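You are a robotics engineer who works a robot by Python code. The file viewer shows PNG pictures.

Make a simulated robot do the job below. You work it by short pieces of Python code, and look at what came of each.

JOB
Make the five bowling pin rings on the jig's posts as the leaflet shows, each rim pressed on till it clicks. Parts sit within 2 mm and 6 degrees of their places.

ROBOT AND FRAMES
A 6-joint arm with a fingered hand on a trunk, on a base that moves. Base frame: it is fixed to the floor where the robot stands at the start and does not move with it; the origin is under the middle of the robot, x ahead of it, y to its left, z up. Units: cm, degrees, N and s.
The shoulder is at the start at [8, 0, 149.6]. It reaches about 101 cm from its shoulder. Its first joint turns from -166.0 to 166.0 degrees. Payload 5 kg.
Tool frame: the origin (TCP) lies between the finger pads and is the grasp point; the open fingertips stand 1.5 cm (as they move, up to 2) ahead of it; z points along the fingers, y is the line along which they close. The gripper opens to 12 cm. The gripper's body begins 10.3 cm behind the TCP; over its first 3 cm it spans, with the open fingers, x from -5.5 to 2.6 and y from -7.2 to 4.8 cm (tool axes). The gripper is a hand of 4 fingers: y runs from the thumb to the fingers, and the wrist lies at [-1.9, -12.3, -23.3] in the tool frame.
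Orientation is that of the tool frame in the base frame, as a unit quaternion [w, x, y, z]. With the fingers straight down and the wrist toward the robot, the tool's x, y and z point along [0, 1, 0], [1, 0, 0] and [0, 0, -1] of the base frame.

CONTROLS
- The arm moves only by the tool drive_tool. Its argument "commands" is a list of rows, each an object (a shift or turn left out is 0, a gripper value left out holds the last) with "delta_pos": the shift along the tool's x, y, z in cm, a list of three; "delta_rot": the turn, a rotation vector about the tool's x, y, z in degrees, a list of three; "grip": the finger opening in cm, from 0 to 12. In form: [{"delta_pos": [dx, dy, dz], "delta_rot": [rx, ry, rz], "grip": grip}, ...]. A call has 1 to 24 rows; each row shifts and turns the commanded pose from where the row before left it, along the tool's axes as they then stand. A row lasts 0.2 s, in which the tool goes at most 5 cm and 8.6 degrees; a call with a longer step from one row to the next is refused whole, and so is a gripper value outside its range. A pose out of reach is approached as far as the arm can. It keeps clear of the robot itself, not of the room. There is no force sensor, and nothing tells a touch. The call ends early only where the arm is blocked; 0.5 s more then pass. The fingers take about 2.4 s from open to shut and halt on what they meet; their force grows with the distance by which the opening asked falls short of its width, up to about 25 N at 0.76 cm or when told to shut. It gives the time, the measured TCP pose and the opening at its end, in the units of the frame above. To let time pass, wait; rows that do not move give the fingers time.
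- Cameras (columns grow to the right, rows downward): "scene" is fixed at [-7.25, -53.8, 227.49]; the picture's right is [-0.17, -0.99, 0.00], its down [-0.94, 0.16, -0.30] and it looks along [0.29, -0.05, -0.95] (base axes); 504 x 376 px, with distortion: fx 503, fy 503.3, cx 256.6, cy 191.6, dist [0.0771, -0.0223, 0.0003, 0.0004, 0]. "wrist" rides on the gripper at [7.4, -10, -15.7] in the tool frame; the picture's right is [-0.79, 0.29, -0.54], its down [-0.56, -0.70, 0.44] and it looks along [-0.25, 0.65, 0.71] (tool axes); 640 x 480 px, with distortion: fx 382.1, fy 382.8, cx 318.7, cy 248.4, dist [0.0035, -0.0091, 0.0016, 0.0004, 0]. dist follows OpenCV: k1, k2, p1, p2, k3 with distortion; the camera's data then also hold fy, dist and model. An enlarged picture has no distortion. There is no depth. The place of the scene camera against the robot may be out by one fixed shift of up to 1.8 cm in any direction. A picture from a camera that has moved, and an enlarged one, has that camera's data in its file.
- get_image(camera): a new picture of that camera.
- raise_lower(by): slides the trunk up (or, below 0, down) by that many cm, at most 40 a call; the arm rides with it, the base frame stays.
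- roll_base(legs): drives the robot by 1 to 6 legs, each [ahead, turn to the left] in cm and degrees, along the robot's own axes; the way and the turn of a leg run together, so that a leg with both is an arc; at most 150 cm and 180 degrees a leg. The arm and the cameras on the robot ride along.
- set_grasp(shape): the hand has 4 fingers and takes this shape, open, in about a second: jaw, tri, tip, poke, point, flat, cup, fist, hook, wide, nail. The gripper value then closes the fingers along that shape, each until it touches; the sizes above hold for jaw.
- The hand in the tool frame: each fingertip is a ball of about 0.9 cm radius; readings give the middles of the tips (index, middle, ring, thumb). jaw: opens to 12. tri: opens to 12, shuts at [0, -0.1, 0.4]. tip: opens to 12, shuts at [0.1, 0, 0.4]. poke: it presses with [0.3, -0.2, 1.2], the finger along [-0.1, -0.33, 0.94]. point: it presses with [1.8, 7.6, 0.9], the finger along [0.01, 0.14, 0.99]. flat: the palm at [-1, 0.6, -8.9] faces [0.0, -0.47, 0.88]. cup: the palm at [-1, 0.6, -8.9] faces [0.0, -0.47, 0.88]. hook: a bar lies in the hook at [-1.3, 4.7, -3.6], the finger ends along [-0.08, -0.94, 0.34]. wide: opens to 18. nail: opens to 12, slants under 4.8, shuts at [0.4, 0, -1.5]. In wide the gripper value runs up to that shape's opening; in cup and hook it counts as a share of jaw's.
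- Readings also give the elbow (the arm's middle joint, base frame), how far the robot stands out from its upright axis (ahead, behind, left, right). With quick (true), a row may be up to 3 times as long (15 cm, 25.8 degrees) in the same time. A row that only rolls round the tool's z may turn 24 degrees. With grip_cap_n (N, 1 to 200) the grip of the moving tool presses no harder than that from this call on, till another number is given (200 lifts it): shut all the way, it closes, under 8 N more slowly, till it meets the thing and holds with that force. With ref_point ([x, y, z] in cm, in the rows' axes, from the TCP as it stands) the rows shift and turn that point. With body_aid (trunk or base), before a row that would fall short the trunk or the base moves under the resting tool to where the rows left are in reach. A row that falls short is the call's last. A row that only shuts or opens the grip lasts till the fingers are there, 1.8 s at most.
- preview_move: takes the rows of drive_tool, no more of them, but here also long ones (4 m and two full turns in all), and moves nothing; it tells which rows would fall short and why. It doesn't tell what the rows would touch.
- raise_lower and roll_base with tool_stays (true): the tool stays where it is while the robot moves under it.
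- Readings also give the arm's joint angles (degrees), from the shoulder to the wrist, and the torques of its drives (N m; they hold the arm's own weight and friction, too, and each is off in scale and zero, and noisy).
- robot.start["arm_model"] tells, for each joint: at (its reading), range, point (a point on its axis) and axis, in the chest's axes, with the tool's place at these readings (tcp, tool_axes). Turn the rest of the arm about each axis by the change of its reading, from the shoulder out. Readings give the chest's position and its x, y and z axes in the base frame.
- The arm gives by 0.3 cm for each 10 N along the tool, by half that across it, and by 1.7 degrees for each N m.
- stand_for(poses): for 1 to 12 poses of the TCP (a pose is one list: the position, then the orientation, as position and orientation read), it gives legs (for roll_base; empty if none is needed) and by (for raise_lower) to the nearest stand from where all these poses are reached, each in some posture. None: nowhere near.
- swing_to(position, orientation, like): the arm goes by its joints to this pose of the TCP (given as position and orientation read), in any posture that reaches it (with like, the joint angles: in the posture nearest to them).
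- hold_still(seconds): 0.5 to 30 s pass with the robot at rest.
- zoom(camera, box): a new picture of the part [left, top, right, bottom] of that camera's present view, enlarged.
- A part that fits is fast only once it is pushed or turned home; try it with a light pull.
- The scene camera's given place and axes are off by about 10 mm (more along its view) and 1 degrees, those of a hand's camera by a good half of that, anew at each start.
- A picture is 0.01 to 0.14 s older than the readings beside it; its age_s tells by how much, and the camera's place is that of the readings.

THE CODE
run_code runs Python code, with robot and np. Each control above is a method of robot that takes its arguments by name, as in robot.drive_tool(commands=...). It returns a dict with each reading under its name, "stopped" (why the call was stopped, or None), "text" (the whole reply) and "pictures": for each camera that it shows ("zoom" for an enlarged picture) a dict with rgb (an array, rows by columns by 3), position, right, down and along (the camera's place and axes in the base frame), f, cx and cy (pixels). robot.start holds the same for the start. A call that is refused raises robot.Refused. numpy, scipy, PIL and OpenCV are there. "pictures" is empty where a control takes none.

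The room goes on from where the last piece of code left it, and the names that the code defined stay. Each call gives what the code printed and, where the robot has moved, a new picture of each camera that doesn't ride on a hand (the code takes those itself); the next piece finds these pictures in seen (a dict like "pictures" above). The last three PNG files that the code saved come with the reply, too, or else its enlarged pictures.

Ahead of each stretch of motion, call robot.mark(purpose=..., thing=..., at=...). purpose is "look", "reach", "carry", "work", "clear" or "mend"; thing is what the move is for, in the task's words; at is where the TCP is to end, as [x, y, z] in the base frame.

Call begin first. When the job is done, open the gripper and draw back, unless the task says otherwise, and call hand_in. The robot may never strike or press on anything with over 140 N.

Request:
begin()

```text
The code runs in /workdir/runs/start0.
time_s: 0.0
position: [69.82, -15.66, 113.36]
orientation: [0.0, 0.707, 0.707, -0.001]
width: 11.96
shape: jaw
fingertips: [[0.83, 6.84, 0.49], [-1.36, 6.94, 0.55], [-3.54, 6.85, -0.06], [0.03, -6.93, 0.17]]
joint angles: [19.6, 31.4, 0.0, 100.3, 11.7, -96.3, -14.6]
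joint torques: [0.16, 25.3, 1.15, 8.03, 0.5, 1.2, 0.07]
elbow: [31.22, -8.39, 116.76]
trunk travel left (down, up): [-77.5, 6.5]
robot x, y, heading: [-0.0, -0.07, -0.0]
stands out: [78.9, 29.6, 33.8, 33.8]
chest position: [0.04, -0.08, 149.44]
chest axes: [[1.0, 0.0, -0.0001], [0.0, 1.0, 0.0001], [0.0001, -0.0001, 1.0]]
at 0 s; pictures: scene
```

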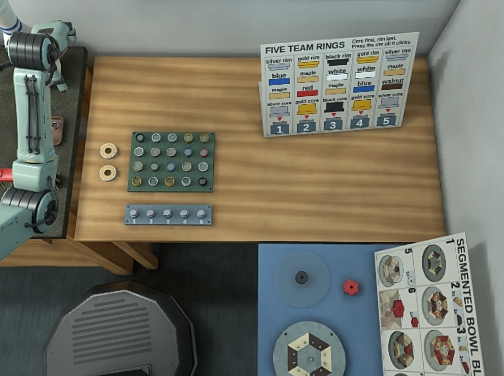

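```python
print(robot.start.keys())
for k,v in robot.start.items():
    if k not in('pictures','text'): print(k,v)
from PIL import Image
p=robot.start['pictures']['scene']
print({k:v for k,v in p.items() if k!='rgb'})
z=robot.zoom(camera='scene',box=[255,25,425,145])
print({k:v for k,v in z['pictures']['zoom'].items() if k!='rgb'}, z['pictures']['zoom']['rgb'].shape)
z=robot.zoom(camera='scene',box=[90,120,230,235])
z=robot.zoom(camera='scene',box=[125,125,220,197])
```

```text
dict_keys(['stopped', 'text', 'time_s', 'position', 'orientation', 'width', 'shape', 'fingertips', 'joint angles', 'joint torques', 'elbow', 'trunk travel left (down, up)', 'robot x, y, heading', 'stands out', 'chest position', 'chest axes', 'pictures', 'arm_model'])
stopped None
time_s 0.0
position [69.82, -15.66, 113.36]
orientation [0.0, 0.707, 0.707, -0.001]
width 11.96
shape jaw
fingertips [[0.83, 6.84, 0.49], [-1.36, 6.94, 0.55], [-3.54, 6.85, -0.06], [0.03, -6.93, 0.17]]
joint angles [19.6, 31.4, 0.0, 100.3, 11.7, -96.3, -14.6]
joint torques [0.16, 25.3, 1.15, 8.03, 0.5, 1.2, 0.07]
elbow [31.22, -8.39, 116.76]
trunk travel left (down, up) [-77.5, 6.5]
robot x, y, heading [-0.0, -0.07, -0.0]
stands out [78.9, 29.6, 33.8, 33.8]
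chest position [0.04, -0.08, 149.44]
chest axes [[1.0, 0.0, -0.0001], [0.0, 1.0, 0.0001], [0.0001, -0.0001, 1.0]]
arm_model {'at': [19.65, 31.44, 0.0, 100.32, 11.73, -96.26, -14.62], 'range': [[-164.0, 164.0], [-66.0, 124.0], [0.0, 0.0], [2.0, 147.0], [-164.0, 164.0], [-115.0, 115.0], [-172.0, 172.0]], 'point': [[7.98, 0.01, 10.51], [7.98, 0.01, 0.01], [13.99, -2.13, -10.41], [31.1, -8.24, -32.7], [41.17, -11.84, -28.35], [57.4, -17.63, -12.95], [61.62, -17.63, -18.54]], 'axis': [[0.0001, -0.0001, -1.0], [-0.3362, -0.9418, 0.0], [0.0, 0.0, 0.0], [-0.3362, -0.9418, 0.0], [0.7025, -0.2508, 0.6661], [-0.2016, -0.9677, -0.1517], [0.6019, -0.0002, -0.7986]], 'slides': [False, False, False, False, False, False, False], 'tcp': [69.7, -15.7, -36.25], 'tool_axes': [[0.0001, 1.0, -0.0002], [1.0, -0.0001, 0.0001], [0.0001, -0.0002, -1.0]]}
{'position': array([ -7.25, -53.8 , 227.49]), 'right': array([-0.17  , -0.9854,  0.    ]), 'down': array([-0.9406,  0.1622, -0.2983]), 'along': array([ 0.2939, -0.0507, -0.9545]), 'f': 503.0, 'cx': 256.6, 'cy': 191.6, 'fy': 503.3, 'dist': array([ 0.0771, -0.0223,  0.0003,  0.0004,  0.    ]), 'model': 'radial', 'age_s': 0.045}
{'position': array([ -7.25, -53.8 , 227.49]), 'right': array([-0.17  , -0.9854,  0.    ]), 'down': array([-0.9406,  0.1622, -0.2983]), 'along': array([ 0.2939, -0.0507, -0.9545]), 'f': 1504.9, 'cx': 4.8, 'cy': 504.3, 'age_s': 0.045} (376, 504, 3)
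at 0 s; pictures: 002_zoom.png, 003_zoom.png, 004_zoom.png
```

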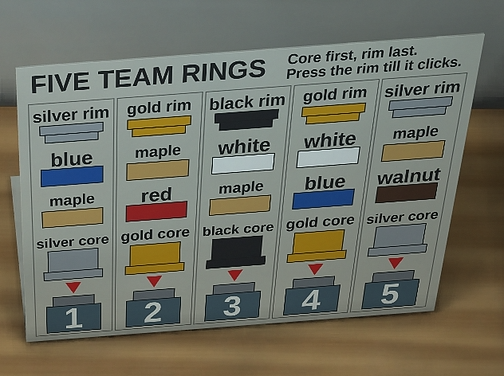

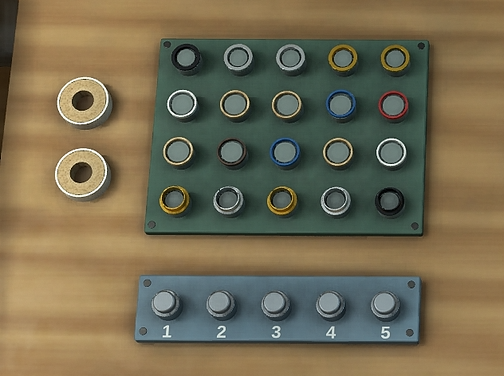

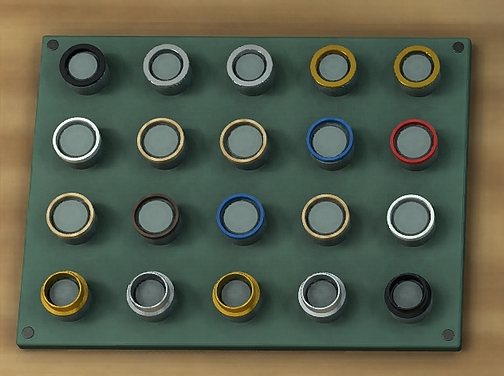

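```python
import cv2
def save(p,name): Image.fromarray(p['rgb']).save(name)
w=robot.get_image(camera='wrist')
print(w['text'])
print({k:v for k,v in w['pictures']['wrist'].items() if k!='rgb'})
save(w['pictures']['wrist'],'w0.png')
z=robot.zoom(camera='scene',box=[122,175,218,235]);save(z['pictures']['zoom'],'z1.png')
z=robot.zoom(camera='scene',box=[0,0,130,250]);save(z['pictures']['zoom'],'z2.png')
```

```text
taken
{'position': array([ 59.74,  -8.37, 128.91]), 'right': array([ 0.2884, -0.7889,  0.5426]), 'down': array([-0.7008, -0.5601, -0.4418]), 'along': array([ 0.6524, -0.2528, -0.7144]), 'f': 382.1, 'cx': 318.7, 'cy': 248.4, 'fy': 382.8, 'dist': array([ 0.0035, -0.0091,  0.0016,  0.0004,  0.    ]), 'model': 'radial', 'age_s': 0.021}
at 0 s; pictures: w0.png, z1.png, z2.png
```

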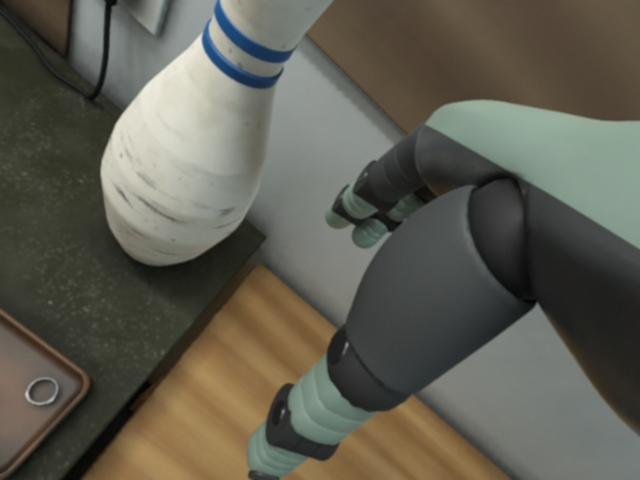

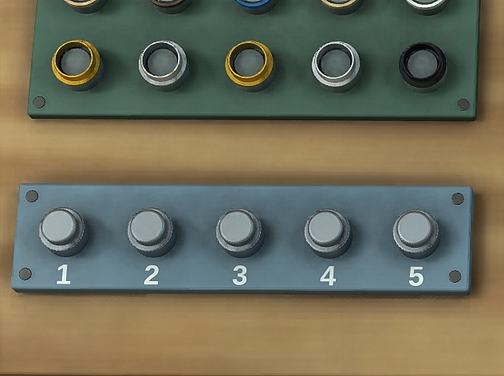

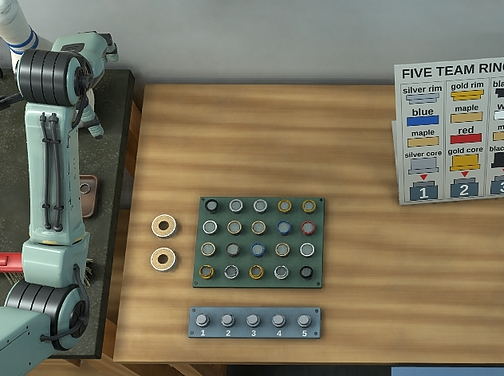

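```python
Z={}
def zoom(cam,box,name,up=2):
    z=robot.zoom(camera=cam,box=box)['pictures']['zoom']
    Z[name]=z
    im=Image.fromarray(z['rgb']); im=im.resize((im.width*up,im.height*up),Image.BICUBIC); im.save(name+'.png')
    return z
zoom('scene',[130,130,214,193],'trayA')
zoom('scene',[126,175,214,241],'jigA')
zoom('scene',[130,160,172,192],'trayB')
for k in Z: print(k,{a:b for a,b in Z[k].items() if a in('f','cx','cy')})
```

```text
trayA {'f': 3012.5, 'cx': 756.6, 'cy': 368.1}
jigA {'f': 2872.4, 'cx': 744.4, 'cy': 94.8}
trayB {'f': 5926.1, 'cx': 1491.4, 'cy': 371.5}
at 0 s; pictures: trayA.png, jigA.png, trayB.png
```

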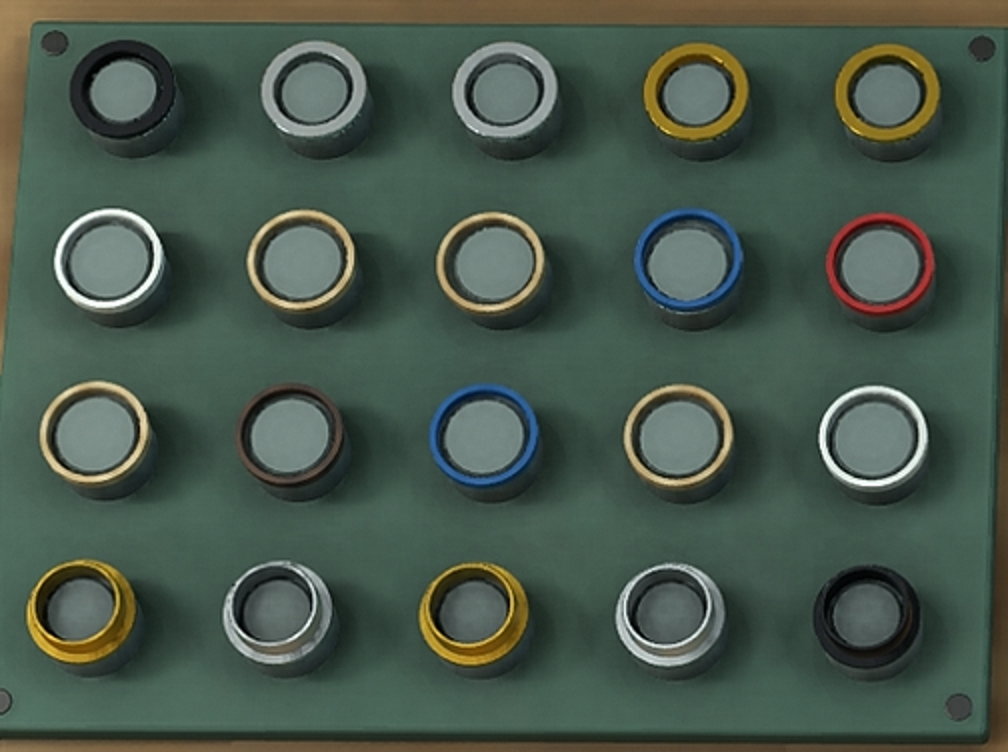

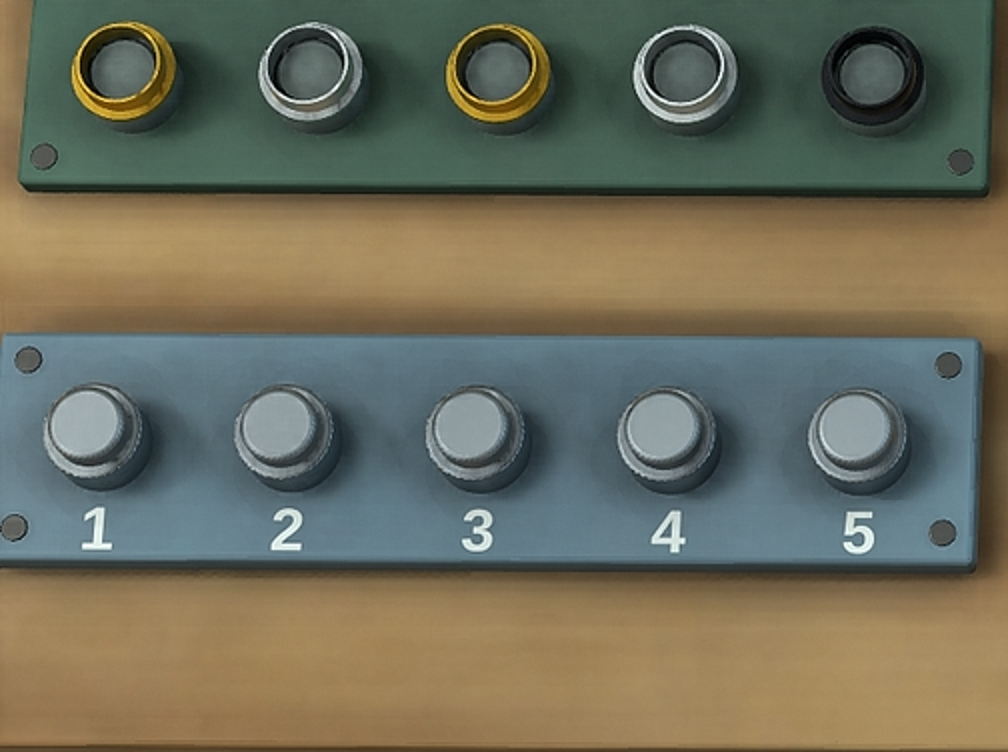

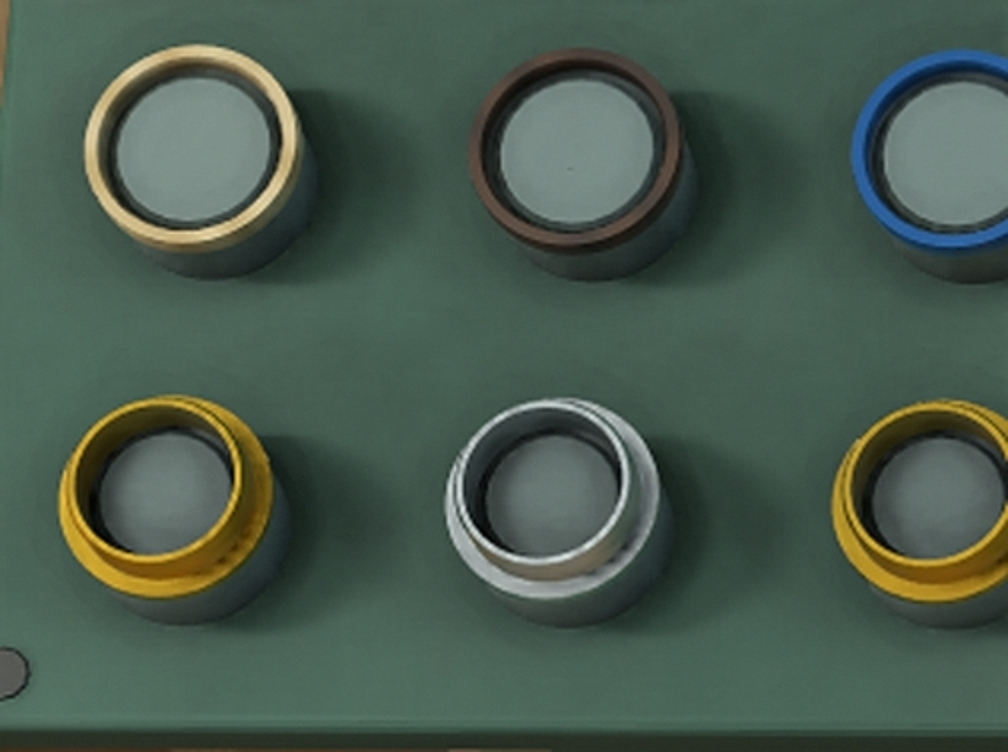

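```python
from scipy.spatial.transform import Rotation as Rot
np.set_printoptions(precision=2,suppress=True,linewidth=150)
def camR(p): return np.array([p['right'],p['down'],p['along']]).T
def ray(p,u,v):
    if 'dist' in p:
        K=np.array([[p['f'],0,p['cx']],[0,p['fy'],p['cy']],[0,0,1.]])
        x,y=cv2.undistortPoints(np.array([[[u,v]]],float),K,np.array(p['dist'],float))[0,0]
    else: x,y=(u-p['cx'])/p['f'],(v-p['cy'])/p['f']
    d=camR(p)@np.array([x,y,1.]); return np.array(p['position'],float),d/np.linalg.norm(d)
def atz(p,u,v,z):
    o,d=ray(p,u,v); return o+d*(z-o[2])/d[2]
def tri(rs):
    A=np.zeros((3,3));b=np.zeros(3)
    for o,d in rs:
        M=np.eye(3)-np.outer(d,d);A+=M;b+=M@o
    X=np.linalg.solve(A,b)
    return X,[np.linalg.norm((np.eye(3)-np.outer(d,d))@(X-o)) for o,d in rs]
def proj(p,X):
    X=np.atleast_2d(X); c=(X-np.array(p['position']))@camR(p)
    x,y=c[:,0]/c[:,2],c[:,1]/c[:,2]
    if 'dist' in p:
        k1,k2,p1,p2,k3=p['dist'];r2=x*x+y*y;s=1+k1*r2+k2*r2**2+k3*r2**3
        x,y=x*s+2*p1*x*y+p2*(r2+2*x*x),y*s+p1*(r2+2*y*y)+2*p2*x*y
        return np.c_[p['f']*x+p['cx'],p['fy']*y+p['cy']]
    return np.c_[p['f']*x+p['cx'],p['f']*y+p['cy']]
w0=w['pictures']['wrist']; S=robot.start['pictures']['scene']
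zoom('scene',[60,30,144,93],'corner')
print(tri([ray(S,95.5,56),ray(w0,259,264)]))
print(tri([ray(S,86,46.5),ray(w0,266,237)]))
for z in (80,85,90):
    print(z,atz(Z['trayA'],62,45,z),atz(Z['trayA'],443,46,z),atz(Z['trayA'],41,305,z),atz(Z['trayA'],433,308,z),atz(Z['jigA'],44,213,z),atz(Z['jigA'],427,213,z))
```

```text
(array([ 93.21, -17.27,  81.09]), [np.float64(0.32633327720623595), np.float64(0.3263332772062209)])
(array([ 94.45, -15.55,  85.47]), [np.float64(0.5919072074898596), np.float64(0.5919072074898496)])
80 [ 62.13 -28.36  80.  ] [ 58.64 -48.28  80.  ] [ 47.81 -25.81  80.  ] [ 44.21 -45.73  80.  ] [ 38.01 -23.86  80.  ] [ 34.55 -43.9   80.  ]
85 [ 59.78 -29.22  85.  ] [ 56.41 -48.47  85.  ] [ 45.94 -26.76  85.  ] [ 42.46 -46.    85.  ] [ 36.47 -24.87  85.  ] [ 33.13 -44.24  85.  ]
90 [ 57.43 -30.09  90.  ] [ 54.17 -48.65  90.  ] [ 44.08 -27.7   90.  ] [ 40.72 -46.28  90.  ] [ 34.94 -25.89  90.  ] [ 31.71 -44.58  90.  ]
at 0 s; pictures: corner.png
```

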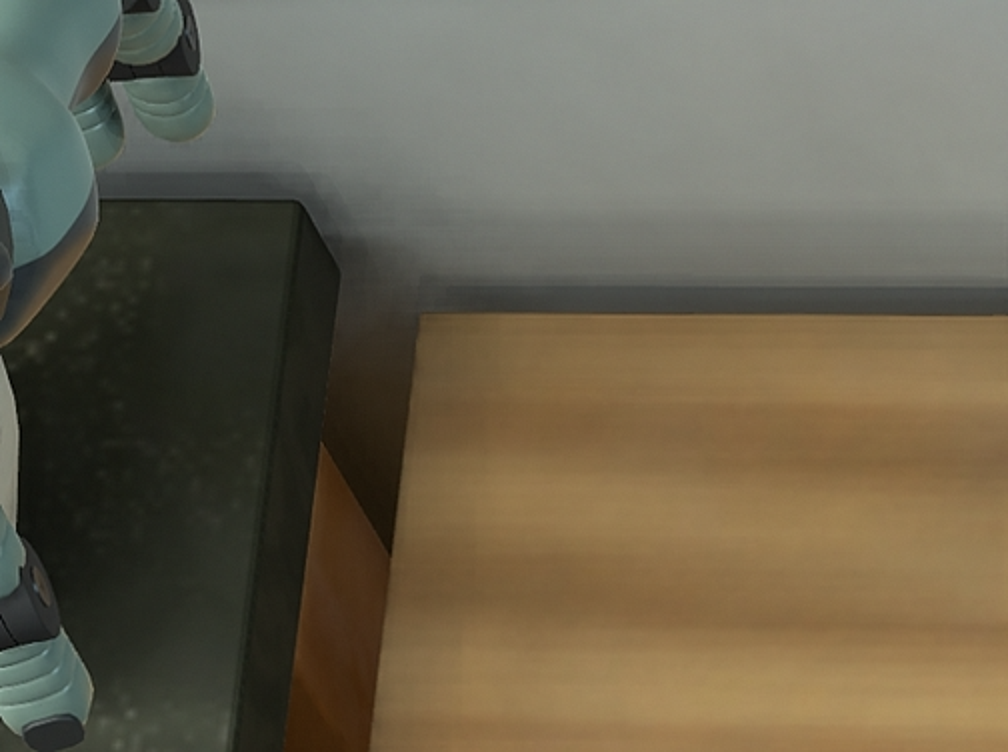

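```python
def q2R(q): return Rot.from_quat([q[1],q[2],q[3],q[0]]).as_matrix()
def Rdown(az):
    a=np.radians(az); y=np.array([np.cos(a),np.sin(a),0]); z=np.array([0,0,-1.]); return np.array([np.cross(y,z),y,z]).T
cmdP=np.array(robot.start['position'],float); cmdR=q2R(robot.start['orientation'])
def rows_for(poses,P=None,R=None):
    P=cmdP.copy() if P is None else P; R=cmdR.copy() if R is None else R
    rows=[]
    for p,r,g in poses:
        row={'delta_pos':[float(x) for x in R.T@(p-P)],'delta_rot':[float(x) for x in np.degrees(Rot.from_matrix(R.T@r).as_rotvec())]}
        if g is not None: row['grip']=float(g)
        rows.append(row);P=np.array(p,float);R=r
    return rows
for tgt in ([61,-28.7,84],[58,-48.4,84],[37,-24.4,84],[34,-44,84],[37,-24.4,92],[50,-35,100]):
    r=robot.preview_move(commands=rows_for([(np.array(tgt,float),Rdown(-55),None)]))
    print(tgt,r['text'])
```

```text
[61, -28.7, 84] every row is in reach
fingertips at the last pose, as now bent (base frame): [[65.5, -33.8, 83.5], [63.7, -35.2, 83.4], [61.9, -36.4, 83.9], [57.0, -23.1, 83.7]]
[58, -48.4, 84] every row is in reach
fingertips at the last pose, as now bent (base frame): [[62.5, -53.5, 83.5], [60.7, -54.9, 83.4], [58.9, -56.1, 83.9], [54.0, -42.8, 83.7]]
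[37, -24.4, 84] would fall short: row 1 (row 1: the arm would meet the robot's body; short by 0.8 cm and 1.0 degrees; the last pose is in reach with the trunk moved by 5.0 cm; with body_aid the robot looks for a place from which the rows are in reach)
fingertips at the last pose, as now bent (base frame): [[41.5, -29.5, 83.5], [39.7, -30.9, 83.4], [37.9, -32.1, 83.9], [33.0, -18.8, 83.7]]
[34, -44, 84] every row is in reach
fingertips at the last pose, as now bent (base frame): [[38.5, -49.1, 83.5], [36.7, -50.5, 83.4], [34.9, -51.7, 83.9], [30.0, -38.4, 83.7]]
[37, -24.4, 92] every row is in reach
fingertips at the last pose, as now bent (base frame): [[41.5, -29.5, 91.5], [39.7, -30.9, 91.4], [37.9, -32.1, 91.9], [33.0, -18.8, 91.7]]
[50, -35, 100] every row is in reach
fingertips at the last pose, as now bent (base frame): [[54.5, -40.1, 99.5], [52.7, -41.5, 99.4], [50.9, -42.7, 99.9], [45.9, -29.4, 99.7]]
at 0 s; pictures: scene
```

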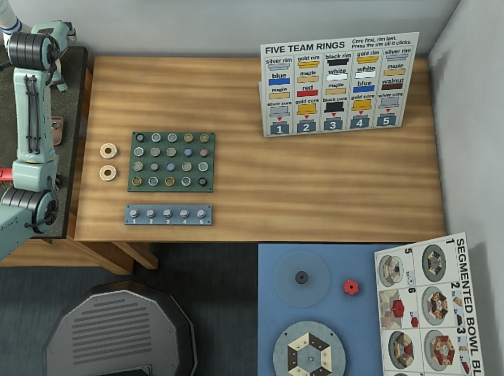

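```python
from scipy.optimize import least_squares
AM=robot.start['arm_model']
def fk(q):
    T=np.eye(4);T[:3,:3]=np.array(AM['tool_axes']).T;T[:3,3]=AM['tcp']
    pts=[np.array(p,float) for p in AM['point']]
    out=[]
    M=np.eye(4)
    for i in range(7):
        out.append((M@np.r_[pts[i],1])[:3])
        ax=np.array(AM['axis'][i],float)
        if np.linalg.norm(ax)<.5: continue
        Rm=Rot.from_rotvec(ax/np.linalg.norm(ax)*np.radians(q[i]-AM['at'][i])).as_matrix()
        A=np.eye(4);A[:3,:3]=Rm;A[:3,3]=pts[i]-Rm@pts[i];M=M@A
    return M@T,out
def ik(P,R,chest,q0=None):
    q0=np.array(AM['at'] if q0 is None else q0,float)
    def f(q):
        T,_=fk(q);return np.r_[T[:3,3]+chest-P,np.degrees(Rot.from_matrix(R.T@T[:3,:3]).as_rotvec())*.3,q[2]]
    s=least_squares(f,q0);return s.x,s.cost,fk(s.x)[1][3]+chest
for ch in ([0,0,149.44],[0,0,154.4],[-6,0,149.44]):
  print(ch)
  for tgt in ([61,-28.7,84],[58,-48.4,84],[37,-24.4,84],[34,-44,84]):
    q,c,e=ik(np.array(tgt),Rdown(-55),np.array(ch));print(tgt,q,round(c,3),e)
for az in (-55,-40,-70):
  for tgt in ([37,-24.4,83],[36,-29.4,83]):
    r=robot.preview_move(commands=rows_for([(np.array(tgt,float),Rdown(az),None)]));print(az,tgt,r['text'][:150])
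print(robot.stand_for(poses=[list(t)+list(np.roll(Rot.from_matrix(Rdown(-55)).as_quat(),1)) for t in ([61,-28.7,82],[58,-48.4,82],[37,-24.4,82],[34,-44,82])])['text'])
```

```text
[0, 0, 149.44]
[61, -28.7, 84] [ 24.    15.47  -0.    74.41 -21.24 -58.83  37.  ] 0.0 [ 21.32  -5.92 111.25]
[58, -48.4, 84] [ 43.64  30.88   0.    50.01  -9.68 -44.85  16.  ] 0.0 [ 25.52 -16.71 116.5 ]
[37, -24.4, 84] [ 37.19 -17.53  -0.   110.41 -12.57 -57.85  21.15] 0.0 [  1.16   5.19 109.46]
[34, -44, 84] [ 63.64   1.51  -0.    92.38   6.15 -57.36 -10.25] 0.0 [ 10.19  -4.42 108.85]
[0, 0, 154.4]
[61, -28.7, 84] [ 24.    17.08   0.    63.59 -23.75 -50.32  41.32] 0.0 [ 22.3   -6.36 116.63]
[58, -48.4, 84] [ 43.65  36.42   0.    30.95 -13.09 -31.58  20.31] 0.0 [ 27.74 -18.82 123.95]
[37, -24.4, 84] [ 37.19 -16.6   -0.   101.31 -13.93 -49.91  23.46] 0.0 [  1.68   4.79 114.29]
[34, -44, 84] [ 63.64   2.36   0.    83.02   6.88 -48.9  -11.46] 0.0 [ 10.46  -4.97 113.89]
[-6, 0, 149.44]
[61, -28.7, 84] [ 21.42  24.79   0.    60.22 -23.88 -55.33  42.07] 0.0 [ 21.15  -7.51 114.12]
[58, -48.4, 84] [ 39.79  44.66   0.    24.09 -16.48 -33.84  26.04] 0.0 [ 26.09 -20.07 123.22]
[37, -24.4, 84] [ 30.38 -10.5   -0.   104.64 -16.7  -60.79  28.43] 0.0 [ -1.13   1.84 108.71]
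[34, -44, 84] [ 56.31   5.81   0.    87.26   0.94 -56.09  -1.57] 0.0 [  6.42  -6.63 109.34]
-55 [37, -24.4, 83] would fall short: row 1 (row 1: the arm would meet the robot's body; short by 0.8 cm and 1.0 degrees; the last pose is in reach with the trunk moved b
-55 [36, -29.4, 83] every row is in reach
fingertips at the last pose, as now bent (base frame): [[40.5, -34.5, 82.5], [38.7, -35.9, 82.4], [36.9, -37.1, 82.9], [32.0, -2
-40 [37, -24.4, 83] every row is in reach
fingertips at the last pose, as now bent (base frame): [[42.7, -28.2, 82.5], [41.3, -29.9, 82.4], [39.9, -31.6, 82.9], [31.6, -2
-40 [36, -29.4, 83] every row is in reach
fingertips at the last pose, as now bent (base frame): [[41.7, -33.2, 82.5], [40.3, -34.9, 82.4], [38.9, -36.6, 82.9], [30.6, -2
-70 [37, -24.4, 83] every row is in reach
fingertips at the last pose, as now bent (base frame): [[40.0, -30.5, 82.5], [38.0, -31.4, 82.4], [35.9, -32.1, 82.9], [34.6, -1
-70 [36, -29.4, 83] every row is in reach
fingertips at the last pose, as now bent (base frame): [[39.0, -35.5, 82.5], [37.0, -36.4, 82.4], [34.9, -37.1, 82.9], [33.6, -2
legs: []
by: -20.0
at 0 s; pictures: scene
```

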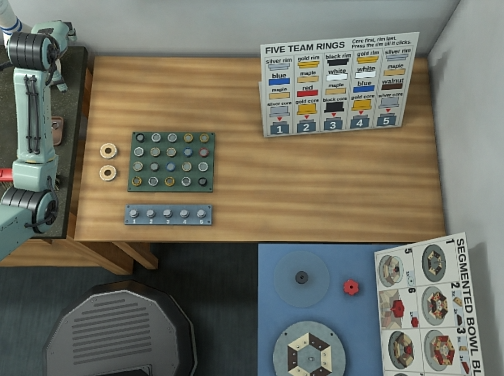

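```python
LOG=[]; last=None
def state(r):
    global last
    last=r; return r
def show(r):
    R=q2R(r['orientation'])
    print('t',r['time_s'],'pos',r['position'],'err',np.array(r['position'])-cmdP,'roterr',np.degrees(Rot.from_matrix(cmdR.T@R).as_rotvec()),'w',r['width'],'stop',r['stopped'])
    print('  tips',r['fingertips'],'tq',r['joint torques'])
def drive(poses,**kw):
    global cmdP,cmdR
    r=None
    for i in range(0,len(poses),24):
        ch=poses[i:i+24]
        r=robot.drive_tool(commands=rows_for(ch),**kw)
        cmdP=np.array(ch[-1][0],float);cmdR=ch[-1][1]
        state(r)
        if r['stopped']: print('STOPPED',r['text']);break
    return r
def line(P1,R1=None,n=None,g=None,step=3.0,P0=None,R0=None,ease=True):
    P0=cmdP if P0 is None else P0;R0=cmdR if R0 is None else R0
    R1=R0 if R1 is None else R1;P1=np.array(P1,float)
    rv=Rot.from_matrix(R0.T@R1).as_rotvec()
    if n is None: n=int(max(1,np.ceil(np.linalg.norm(P1-P0)/step),np.ceil(np.degrees(np.linalg.norm(rv))/5.5)))
    out=[]
    for i in range(1,n+1):
        s=i/n
        if ease: s=0.3*s+0.7*(3*s*s-2*s**3)
        out.append((P0+(P1-P0)*s,R0@Rot.from_rotvec(rv*s).as_matrix(),g))
    return out
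V={}
def look(name,show_=True):
    r=robot.get_image(camera='wrist');p=r['pictures']['wrist']
    V[name]=dict(p=p,P=np.array(last['position']),R=q2R(last['orientation']),cP=cmdP.copy(),cR=cmdR.copy(),tips=np.array(last['fingertips']),z=[])
    if show_: save(p,name+'.png')
    return p
robot.mark(purpose='reach',thing='silver core',at=[46.0,-31.5,84.0])
r=state(robot.set_grasp(shape='tip'));print(r['text'])
r=drive(line([56,-22,104],Rdown(-25),g=4.0));show(r)
look('v1')
```

```text
time_s: 0.9
position: [69.81, -15.66, 113.37]
orientation: [0.0, 0.707, 0.707, -0.001]
width: 11.59
shape: tip
fingertips: [[0.0, 6.37, 0.51], [-1.17, -0.41, -5.03], [-3.32, -0.8, -6.27], [0.03, -7.01, 0.2]]
joint angles: [19.6, 31.4, 0.0, 100.3, 11.7, -96.3, -14.6]
joint torques: [-1.11, 25.03, 0.72, 7.9, 0.38, 1.13, -0.01]
elbow: [31.17, -8.22, 117.0]
trunk travel left (down, up): [-77.5, 6.5]
robot x, y, heading: [-0.0, -0.07, -0.0]
stands out: [77.3, 29.6, 33.8, 33.8]
chest position: [0.02, -0.08, 149.44]
chest axes: [[1.0, 0.0, 0.0], [0.0, 1.0, 0.0001], [0.0, -0.0001, 1.0]]
t 2.6 pos [55.92, -22.19, 103.97] err [-0.08 -0.19 -0.03] roterr [ 0.07  0.32 -0.25] w 4.25 stop None
  tips [[0.13, 2.8, 0.52], [-1.2, -0.37, -5.64], [-3.23, -0.84, -6.66], [-0.01, -3.32, 0.37]] tq [-1.28, 18.86, 0.38, 8.8, 0.02, 1.11, 0.02]
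at 3 s; pictures: scene, v1.png
```

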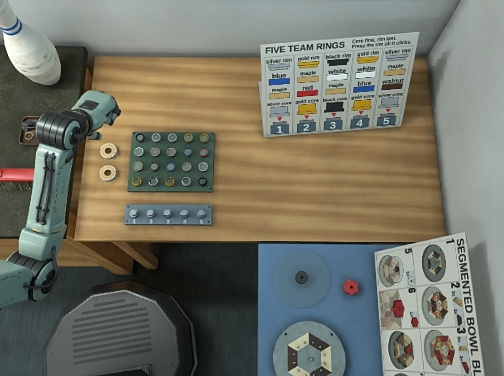

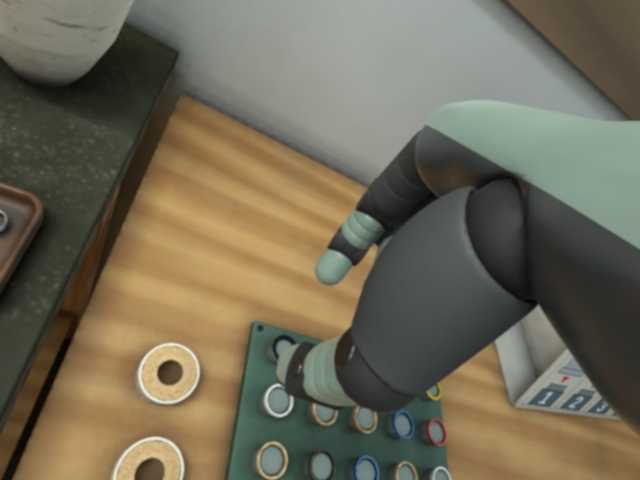

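```python
def wz(name,box,fn=None):
    z=robot.zoom(camera='wrist',box=[float(b) for b in box])['pictures']['zoom']
    V[name]['z'].append(z)
    if fn: save(z,fn+'.png')
    return z
z=wz('v1',[240,235,440,385],'a');print({k:v for k,v in z.items() if k!='rgb'},z['rgb'].shape)
wz('v1',[230,310,460,480],'b')
zoom('scene',[70,85,154,148],'c')
```

```text
{'position': array([ 49.96, -11.29, 119.61]), 'right': array([-0.07, -0.84,  0.54]), 'down': array([-0.87, -0.21, -0.45]), 'along': array([ 0.49, -0.5 , -0.72]), 'f': 1222.5, 'cx': 251.8, 'cy': 43.6, 'age_s': 0.033} (480, 640, 3)
at 3 s; pictures: a.png, b.png, c.png
```

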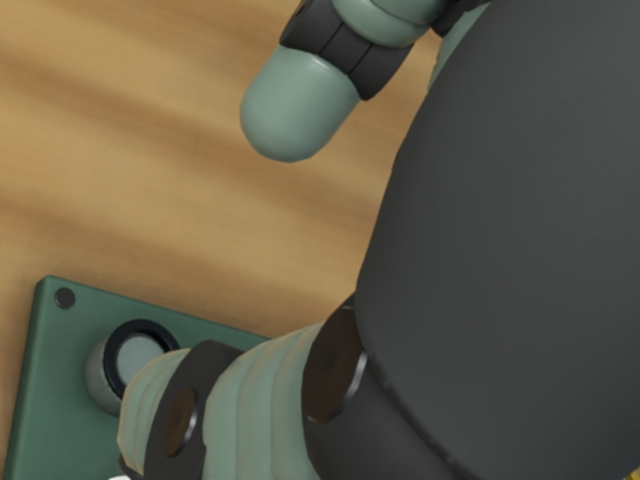

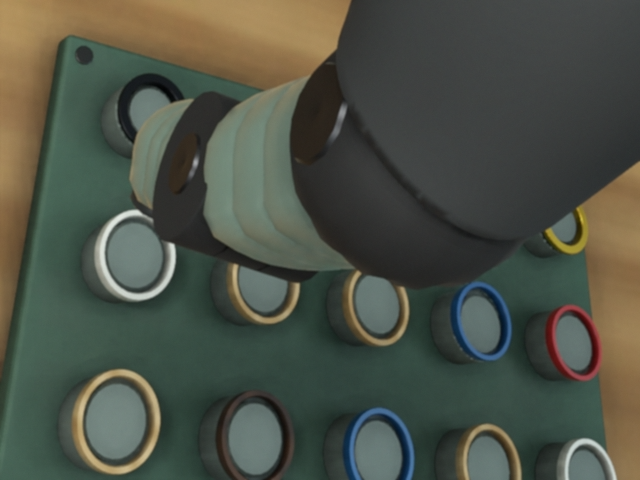

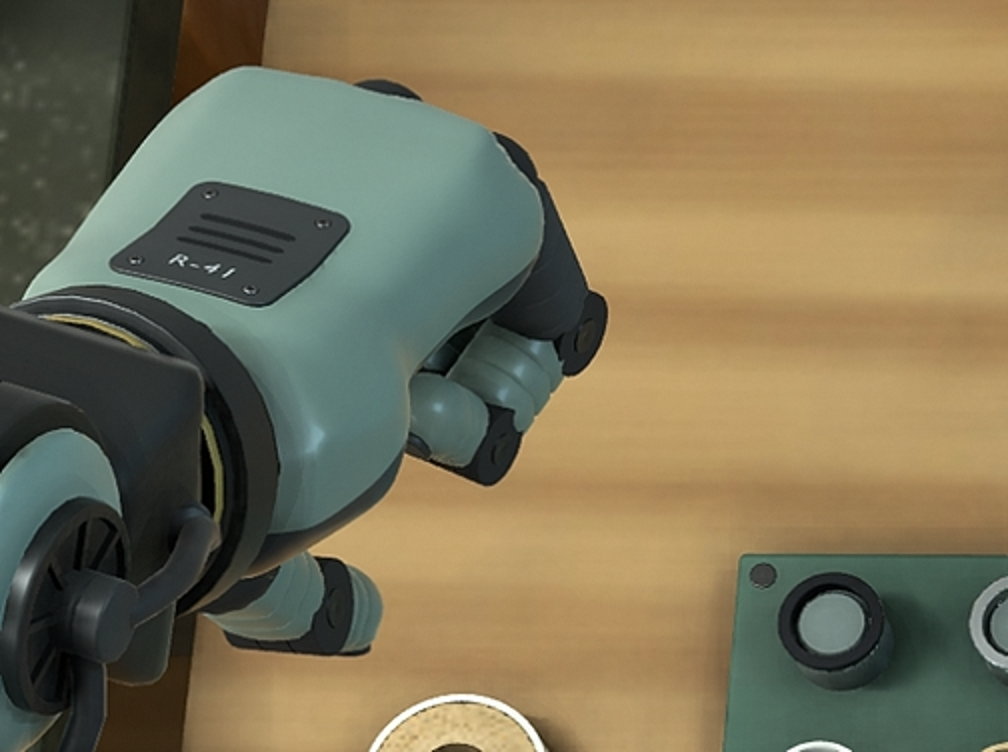

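```python
v=V['v1']
print(proj(v['z'][0],v['P']+v['tips']@v['R'].T))
print('cam in tool',v['R'].T@(v['p']['position']-v['P']));print(np.round(v['R'].T@camR(v['p']),4))
print(repr(v['p']['position'].tolist()),v['p']['right'].tolist(),last['orientation'])
# rough triangulation
print(tri([ray(Z['trayA'],27,21),ray(v['z'][1],84,54)]))
print(tri([ray(Z['trayA'],47,215.5),ray(v['z'][1],116,421)]))
print(tri([ray(Z['trayA'],440,131),ray(v['z'][1],574,342)]))
r=drive(line([45,-27,97],Rdown(-45)));show(r)
look('v2')
```

```text
[[294.54 172.83]
 [584.25 242.21]
 [759.84 331.43]
 [195.58 500.42]]
cam in tool [  7.49  -9.99 -15.59]
[[-0.79 -0.56 -0.25]
 [ 0.29 -0.7   0.65]
 [-0.54  0.44  0.71]]
[49.96, -11.29, 119.61] [-0.0696, -0.8404, 0.5376] [-0.002, 0.842, 0.539, 0.002]
(array([ 62.16, -27.51,  84.39]), [np.float64(0.4031001318124723), np.float64(0.40310013181246274)])
(array([ 50.34, -27.83,  86.18]), [np.float64(0.20155548567999823), np.float64(0.2015554856799972)])
(array([ 51.66, -47.88,  86.74]), [np.float64(0.5624639885642667), np.float64(0.5624639885642557)])
t 4.1 pos [45.07, -27.09, 97.05] err [ 0.07 -0.09  0.05] roterr [-0.03  0.36 -0.03] w 4.15 stop None
  tips [[0.0, 2.94, 0.53], [-1.2, -0.37, -5.64], [-3.3, -0.92, -6.59], [-0.03, -3.1, 0.33]] tq [0.47, 11.81, 0.75, 9.13, -0.1, 1.15, 0.16]
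at 4 s; pictures: scene, v2.png
```

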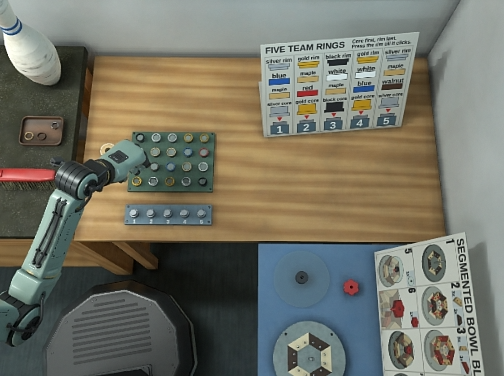

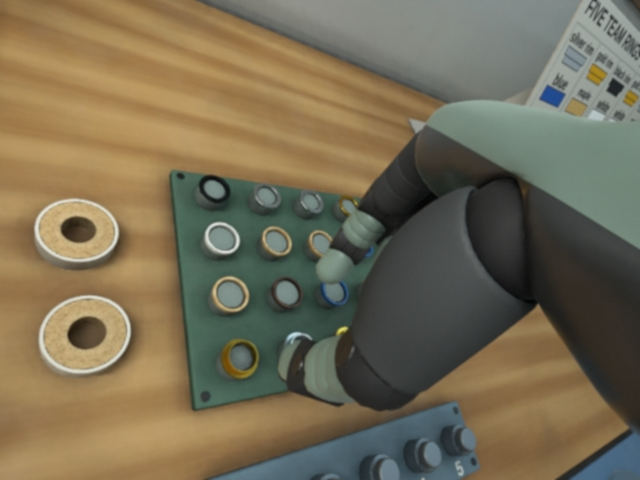

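```python
wz('v2',[165,160,365,310],'a')
wz('v2',[180,270,380,420],'b')
wz('v2',[330,385,490,480],'c')
for n in ('v1','v2'):
    v=V[n];print('cam in tool',v['R'].T@(v['p']['position']-v['P']),np.degrees(Rot.from_matrix(v['R'].T@camR(v['p'])).as_rotvec()))
```

```text
cam in tool [  7.49  -9.99 -15.59] [-34.86  48.1  140.56]
cam in tool [  7.46  -9.97 -15.59] [-35.02  48.06 140.51]
at 4 s; pictures: a.png, b.png, c.png
```

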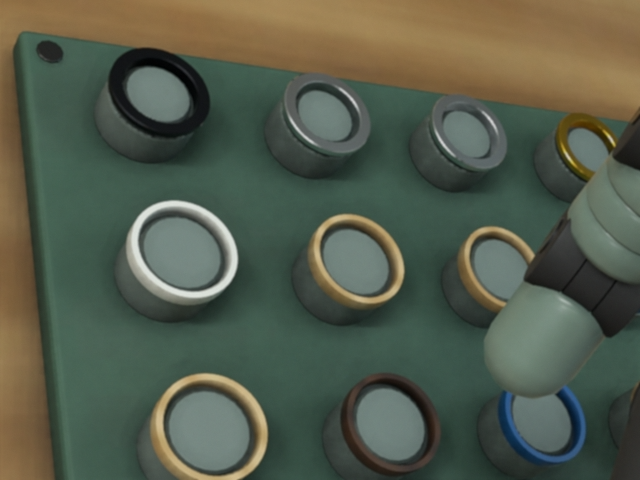

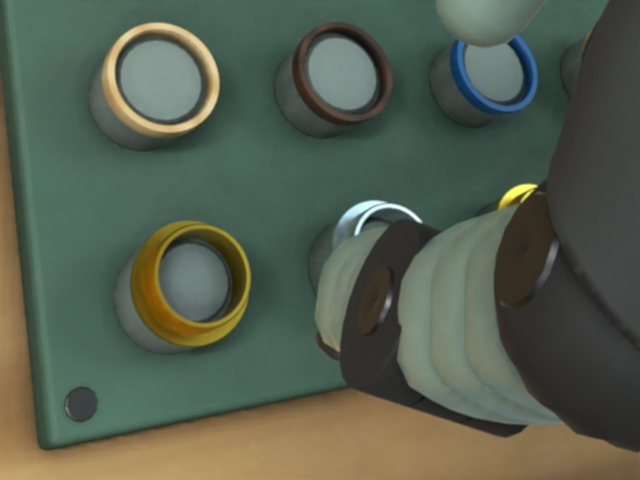

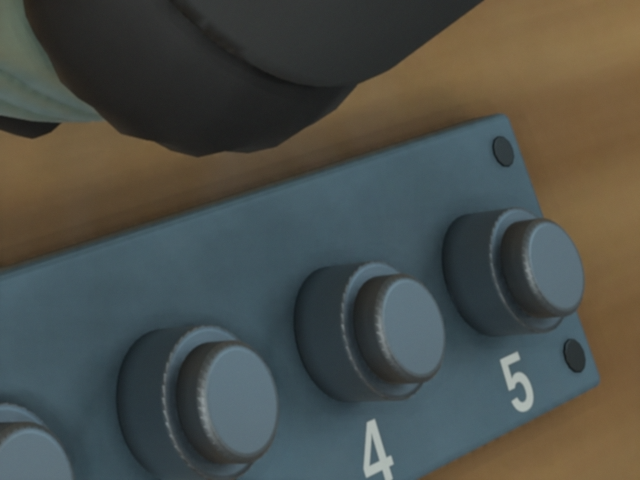

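```python
a=wz('v2',[200,325,290,392]);b=wz('v2',[190,220,310,310]);c=wz('v2',[190,165,296,245]);d=wz('v2',[355,410,461,480])
im=np.vstack([np.hstack([a['rgb'],b['rgb']]),np.hstack([c['rgb'],d['rgb']])]);Image.fromarray(im).save('a.png')
```

```text
at 4 s; pictures: a.png
```

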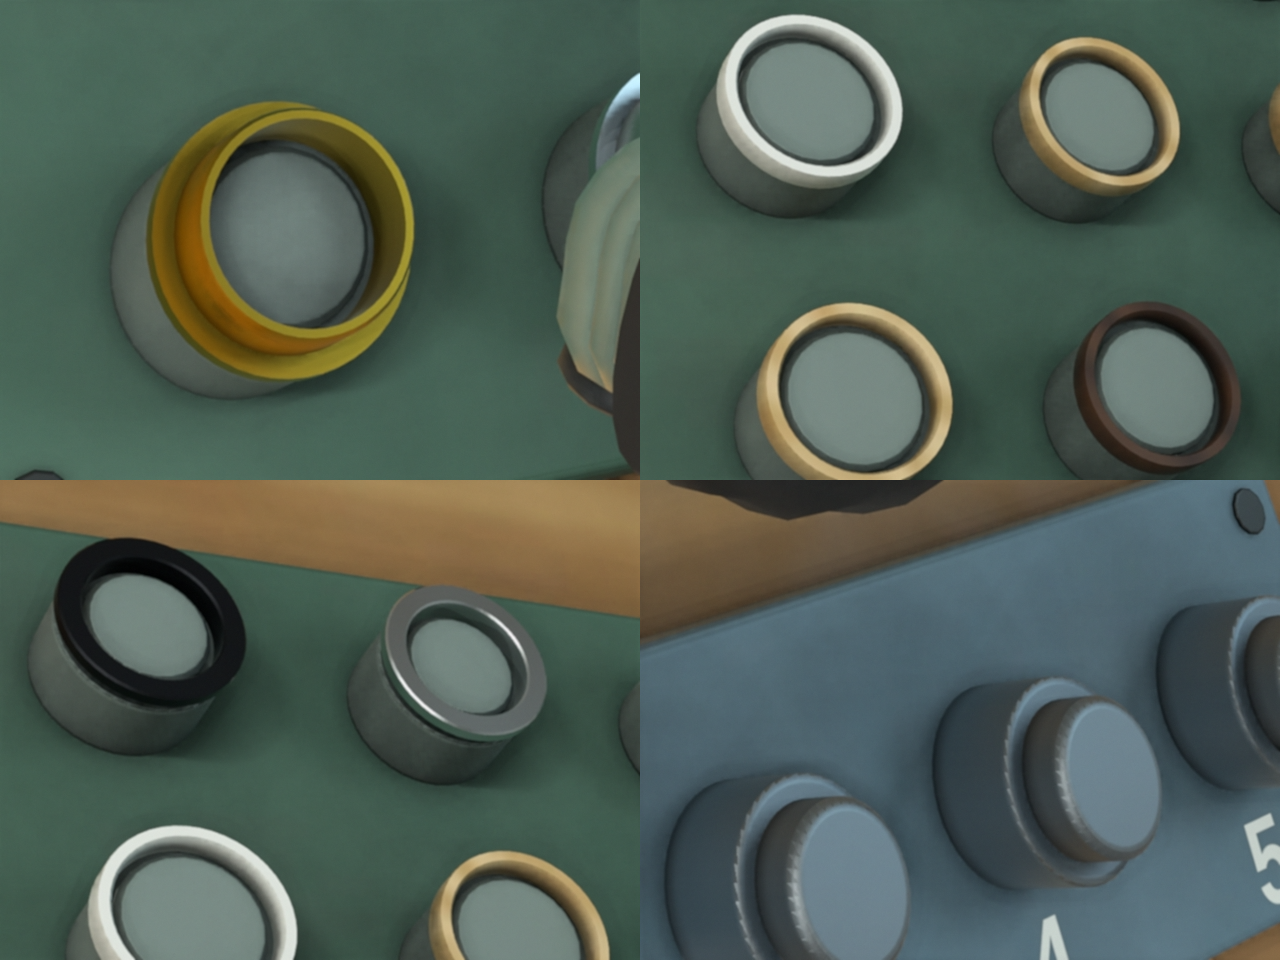

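```python
def rv(x): return Rot.from_rotvec(np.radians(x)).as_matrix()
# nominal hand-eye
HT=np.mean([V[n]['R'].T@(V[n]['p']['position']-V[n]['P']) for n in V],0)
HR=Rot.from_matrix([V[n]['R'].T@camR(V[n]['p']) for n in V]).mean().as_matrix()
def orth(M): u,_,vt=np.linalg.svd(M);return u@vt
def toolpose(v):
    Rc=orth(camR(v['p']));R=Rc@HR.T;return v['P'].copy(),R
PAR=dict(he_t=np.zeros(3),he_r=np.zeros(3),sc_t=np.zeros(3),sc_r=np.zeros(3),tray=np.array([60,-29,85.,-10.]),pitch=np.array([4.8,4.8]),jig=np.array([36.5,-25,86.,-10.]),jp=np.array([4.8]),
  sTL=np.array([62,-27.5,84.]),sTR=np.array([58,-50,84.]),sBL=np.array([44,-24,84.]),sBR=np.array([40,-48,84.]),jTL=np.array([38,-23,84.]),jTR=np.array([35,-46,84.]),jBL=np.array([34,-23,84.]),jBR=np.array([31,-46,84.]),dz=np.zeros(4))
SIG=dict(he_t=np.ones(3)*.5,he_r=np.ones(3)*.5,sc_t=np.ones(3)*1.5,sc_r=np.ones(3)*1.,dz=np.array([.1,.001,.001,.1]))
for n in V: PAR['t_'+n]=np.zeros(3);PAR['r_'+n]=np.zeros(3);SIG['t_'+n]=np.ones(3)*.05;SIG['r_'+n]=np.ones(3)*.1
def axes(yaw):
    a=np.radians(yaw);return np.array([np.sin(a),-np.cos(a),0]),np.array([-np.cos(a),-np.sin(a),0])
def feat(k,P):
    if isinstance(k,str): return P[k]
    if k[0]=='p':
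        u,v=axes(P['jig'][3]);return P['jig'][:3]+u*P['jp'][0]*(k[1]-1)
    u,v=axes(P['tray'][3]);return P['tray'][:3]+u*P['pitch'][0]*k[1]+v*P['pitch'][1]*k[0]+[0,0,P['dz'][k[0]]]
def campose(n,P=None):
    P=PAR if P is None else P
    if n=='S': return S['position']+P['sc_t'],orth(camR(S))@rv(P['sc_r'])
    T,R=V[n].setdefault('tp',toolpose(V[n]))
    if 't_'+n in P: T=T+P['t_'+n];R=R@rv(P['r_'+n])
    return T+R@(HT+P['he_t']),R@HR@rv(P['he_r'])
def nrm(z,uv): uv=np.atleast_2d(uv).astype(float);return np.c_[(uv[:,0]-z['cx'])/z['f'],(uv[:,1]-z['cy'])/z['f']]
OBS=[]
def addo(n,z,d,s=1,sig=1.5):
    for k,uv in d.items(): OBS.append((n,k,nrm(z,np.array(uv)/s)[0],sig/z['f']))
addo('v1',V['v1']['z'][1],{(1,0):(135,254),(1,2):(377,305),(1,3):(480,322),(1,4):(573,343),(2,0):(115,421),(2,1):(256,438),'sTL':(84,54)})
addo('v2',V['v2']['z'][0],{(0,0):(159,95),(0,1):(324,116),(0,2):(465,135),(1,0):(181,252),(1,1):(356,261),(2,0):(208,430),(2,1):(391,423),'sTL':(49,51)})
addo('v2',V['v2']['z'][1],{(2,0):(160,80),(2,1):(342,73),(3,0):(196,277),'sBL':(81,403)})
addo('v2',V['v2']['z'][2],{('p',3):(236,401),('p',4):(412,327),('p',5):(551,268),'jTR':(503,151),'jBR':(574,355)})
rowsS=[[(123,92),(315,92),(506,93),(696,94),(888,95)],[(111,260),(302,261),(492,262),(689,263),(881,264)],[(97,433),(291,434),(485,436),(679,437),(873,438)],[(83,608),(279,609),(475,611),(671,612),(867,614)]]
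d={(i,j):rowsS[i][j] for i in range(4) for j in range(5)};d.update({'sTL':(54,42),'sTR':(981,48),'sBR':(958,706),'sBL':(-1,701)})
addo('S',Z['trayA'],d,2,1.)
d={('p',i+1):uv for i,uv in enumerate([(86,424),(278,425),(469,427),(661,428),(853,430)])};d.update({'jTL':(28,359),'jBL':(14,526),'jTR':(948,364),'jBR':(942,532),'sBL':(43,156),'sBR':(960,161)})
addo('S',Z['jigA'],d,2,1.)
def solve(resf,keys=None,loss='soft_l1'):
    keys=list(PAR) if keys is None else keys
    x0=np.concatenate([PAR[k] for k in keys])
    def un(x):
        P=dict(PAR);i=0
        for k in keys: P[k]=x[i:i+len(PAR[k])];i+=len(PAR[k])
        return P
    def f(x):
        P=un(x);return np.concatenate([resf(P)]+[P[k]/SIG[k] for k in keys if k in SIG])
    s=least_squares(f,x0,loss='linear');PAR.update(un(s.x))
    C=np.linalg.pinv(s.jac.T@s.jac);sd=un(np.sqrt(np.abs(np.diag(C))))
    return s,{k:sd[k] for k in keys}
def res_pts(P):
    cp={n:campose(n,P) for n in set(o[0] for o in OBS)};o=[]
    for n,k,xy,sg in OBS:
        c=(feat(k,P)-cp[n][0])@cp[n][1];o+=list((c[:2]/c[2]-xy)/sg)
    o+=[(P[k][2]-P['sTL'][2])/.01 for k in('sTR','sBL','sBR')]+[(P[k][2]-P['jTR'][2])/.01 for k in('jTL','jBL','jBR')]
    return np.array(o)
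s,sd=solve(res_pts)
for k in PAR: print(k,PAR[k],sd[k])
print(np.sqrt(np.mean(res_pts(PAR)**2)),np.abs(res_pts(PAR)).max())
```

```text
he_t [-0.59 -0.36  0.06] [0.28 0.29 0.49]
he_r [-0.02 -0.23  0.29] [0.31 0.28 0.32]
sc_t [ 0.97 -0.17  0.62] [0.96 0.94 1.2 ]
sc_r [-0.09 -0.17 -0.99] [0.35 0.3  0.41]
tray [ 59.05 -28.9   87.54  -9.03] [0.36 0.41 0.61 0.43]
pitch [4.82 4.61] [0.05 0.05]
jig [ 35.88 -25.13  88.35  -9.22] [0.3  0.37 0.59 0.45]
jp [4.82] [0.05]
sTL [ 61.31 -27.02  86.21] [0.37 0.4  0.62]
sTR [ 57.54 -50.41  86.21] [0.48 0.58 0.62]
sBL [ 43.85 -24.21  86.21] [0.29 0.36 0.62]
sBR [ 40.11 -47.62  86.21] [0.42 0.54 0.62]
jTL [ 38.39 -23.41  86.42] [0.3  0.36 0.6 ]
jTR [ 34.66 -46.65  86.42] [0.42 0.54 0.6 ]
jBL [ 34.05 -22.72  86.42] [0.3  0.36 0.6 ]
jBR [ 30.31 -45.94  86.42] [0.42 0.54 0.6 ]
dz [-0.    0.   -0.    0.11] [0.04 0.   0.   0.05]
t_v1 [ 0.01 -0.01 -0.01] [0.05 0.05 0.05]
r_v1 [-0.01  0.    0.02] [0.1  0.1  0.09]
t_v2 [-0.01  0.02  0.01] [0.05 0.05 0.05]
r_v2 [ 0.01  0.02 -0.02] [0.1  0.1  0.09]
0.46381957949463976 1.811250707382318
at 4 s; pictures: none, as the robot has not moved
```

```python
def pj(n,z,X):
    o,R=campose(n);c=(np.atleast_2d(X)-o)@R;return np.c_[c[:,0]/c[:,2]*z['f']+z['cx'],c[:,1]/c[:,2]*z['f']+z['cy']]
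def pjt(z,X):
    c=(np.atleast_2d(X)-(HT+PAR['he_t']))@(HR@rv(PAR['he_r']));return np.c_[c[:,0]/c[:,2]*z['f']+z['cx'],c[:,1]/c[:,2]*z['f']+z['cy']]
print(pjt(V['v1']['z'][0],[[0.06,2.87,.52],[0,-3.2,.35]]))
for az in (-55,-50,-45):
  for tgt in ([35.9,-25.1,87.5],[35.2,-24.5,88],[35.9,-25.1,92],[56,-48,87.5]):
    r=robot.preview_move(commands=rows_for([(np.array(tgt,float),Rdown(az),None)]));print(az,tgt,r['text'][:100].split('\n')[0])
a=wz('v2',[300,225,380,285],'a')
```

```text
[[283.62 136.58]
 [180.51 448.54]]
-55 [35.9, -25.1, 87.5] would fall short: row 1 (row 1: the arm would meet the robot's body; short by 0.6 cm and 0.0 degrees
-55 [35.2, -24.5, 88] would fall short: row 1 (row 1: the arm would meet the robot's body; short by 2.0 cm and 1.0 degrees
-55 [35.9, -25.1, 92] every row is in reach
-55 [56, -48, 87.5] every row is in reach
-50 [35.9, -25.1, 87.5] every row is in reach
-50 [35.2, -24.5, 88] would fall short: row 1 (row 1: the arm would meet the robot's body; short by 1.6 cm and 1.0 degrees
-50 [35.9, -25.1, 92] every row is in reach
-50 [56, -48, 87.5] every row is in reach
-45 [35.9, -25.1, 87.5] every row is in reach
-45 [35.2, -24.5, 88] would fall short: row 1 (row 1: the arm would meet the robot's body; short by 0.8 cm and 0.0 degrees
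-45 [35.9, -25.1, 92] every row is in reach
-45 [56, -48, 87.5] every row is in reach
at 4 s; pictures: scene, a.png
```

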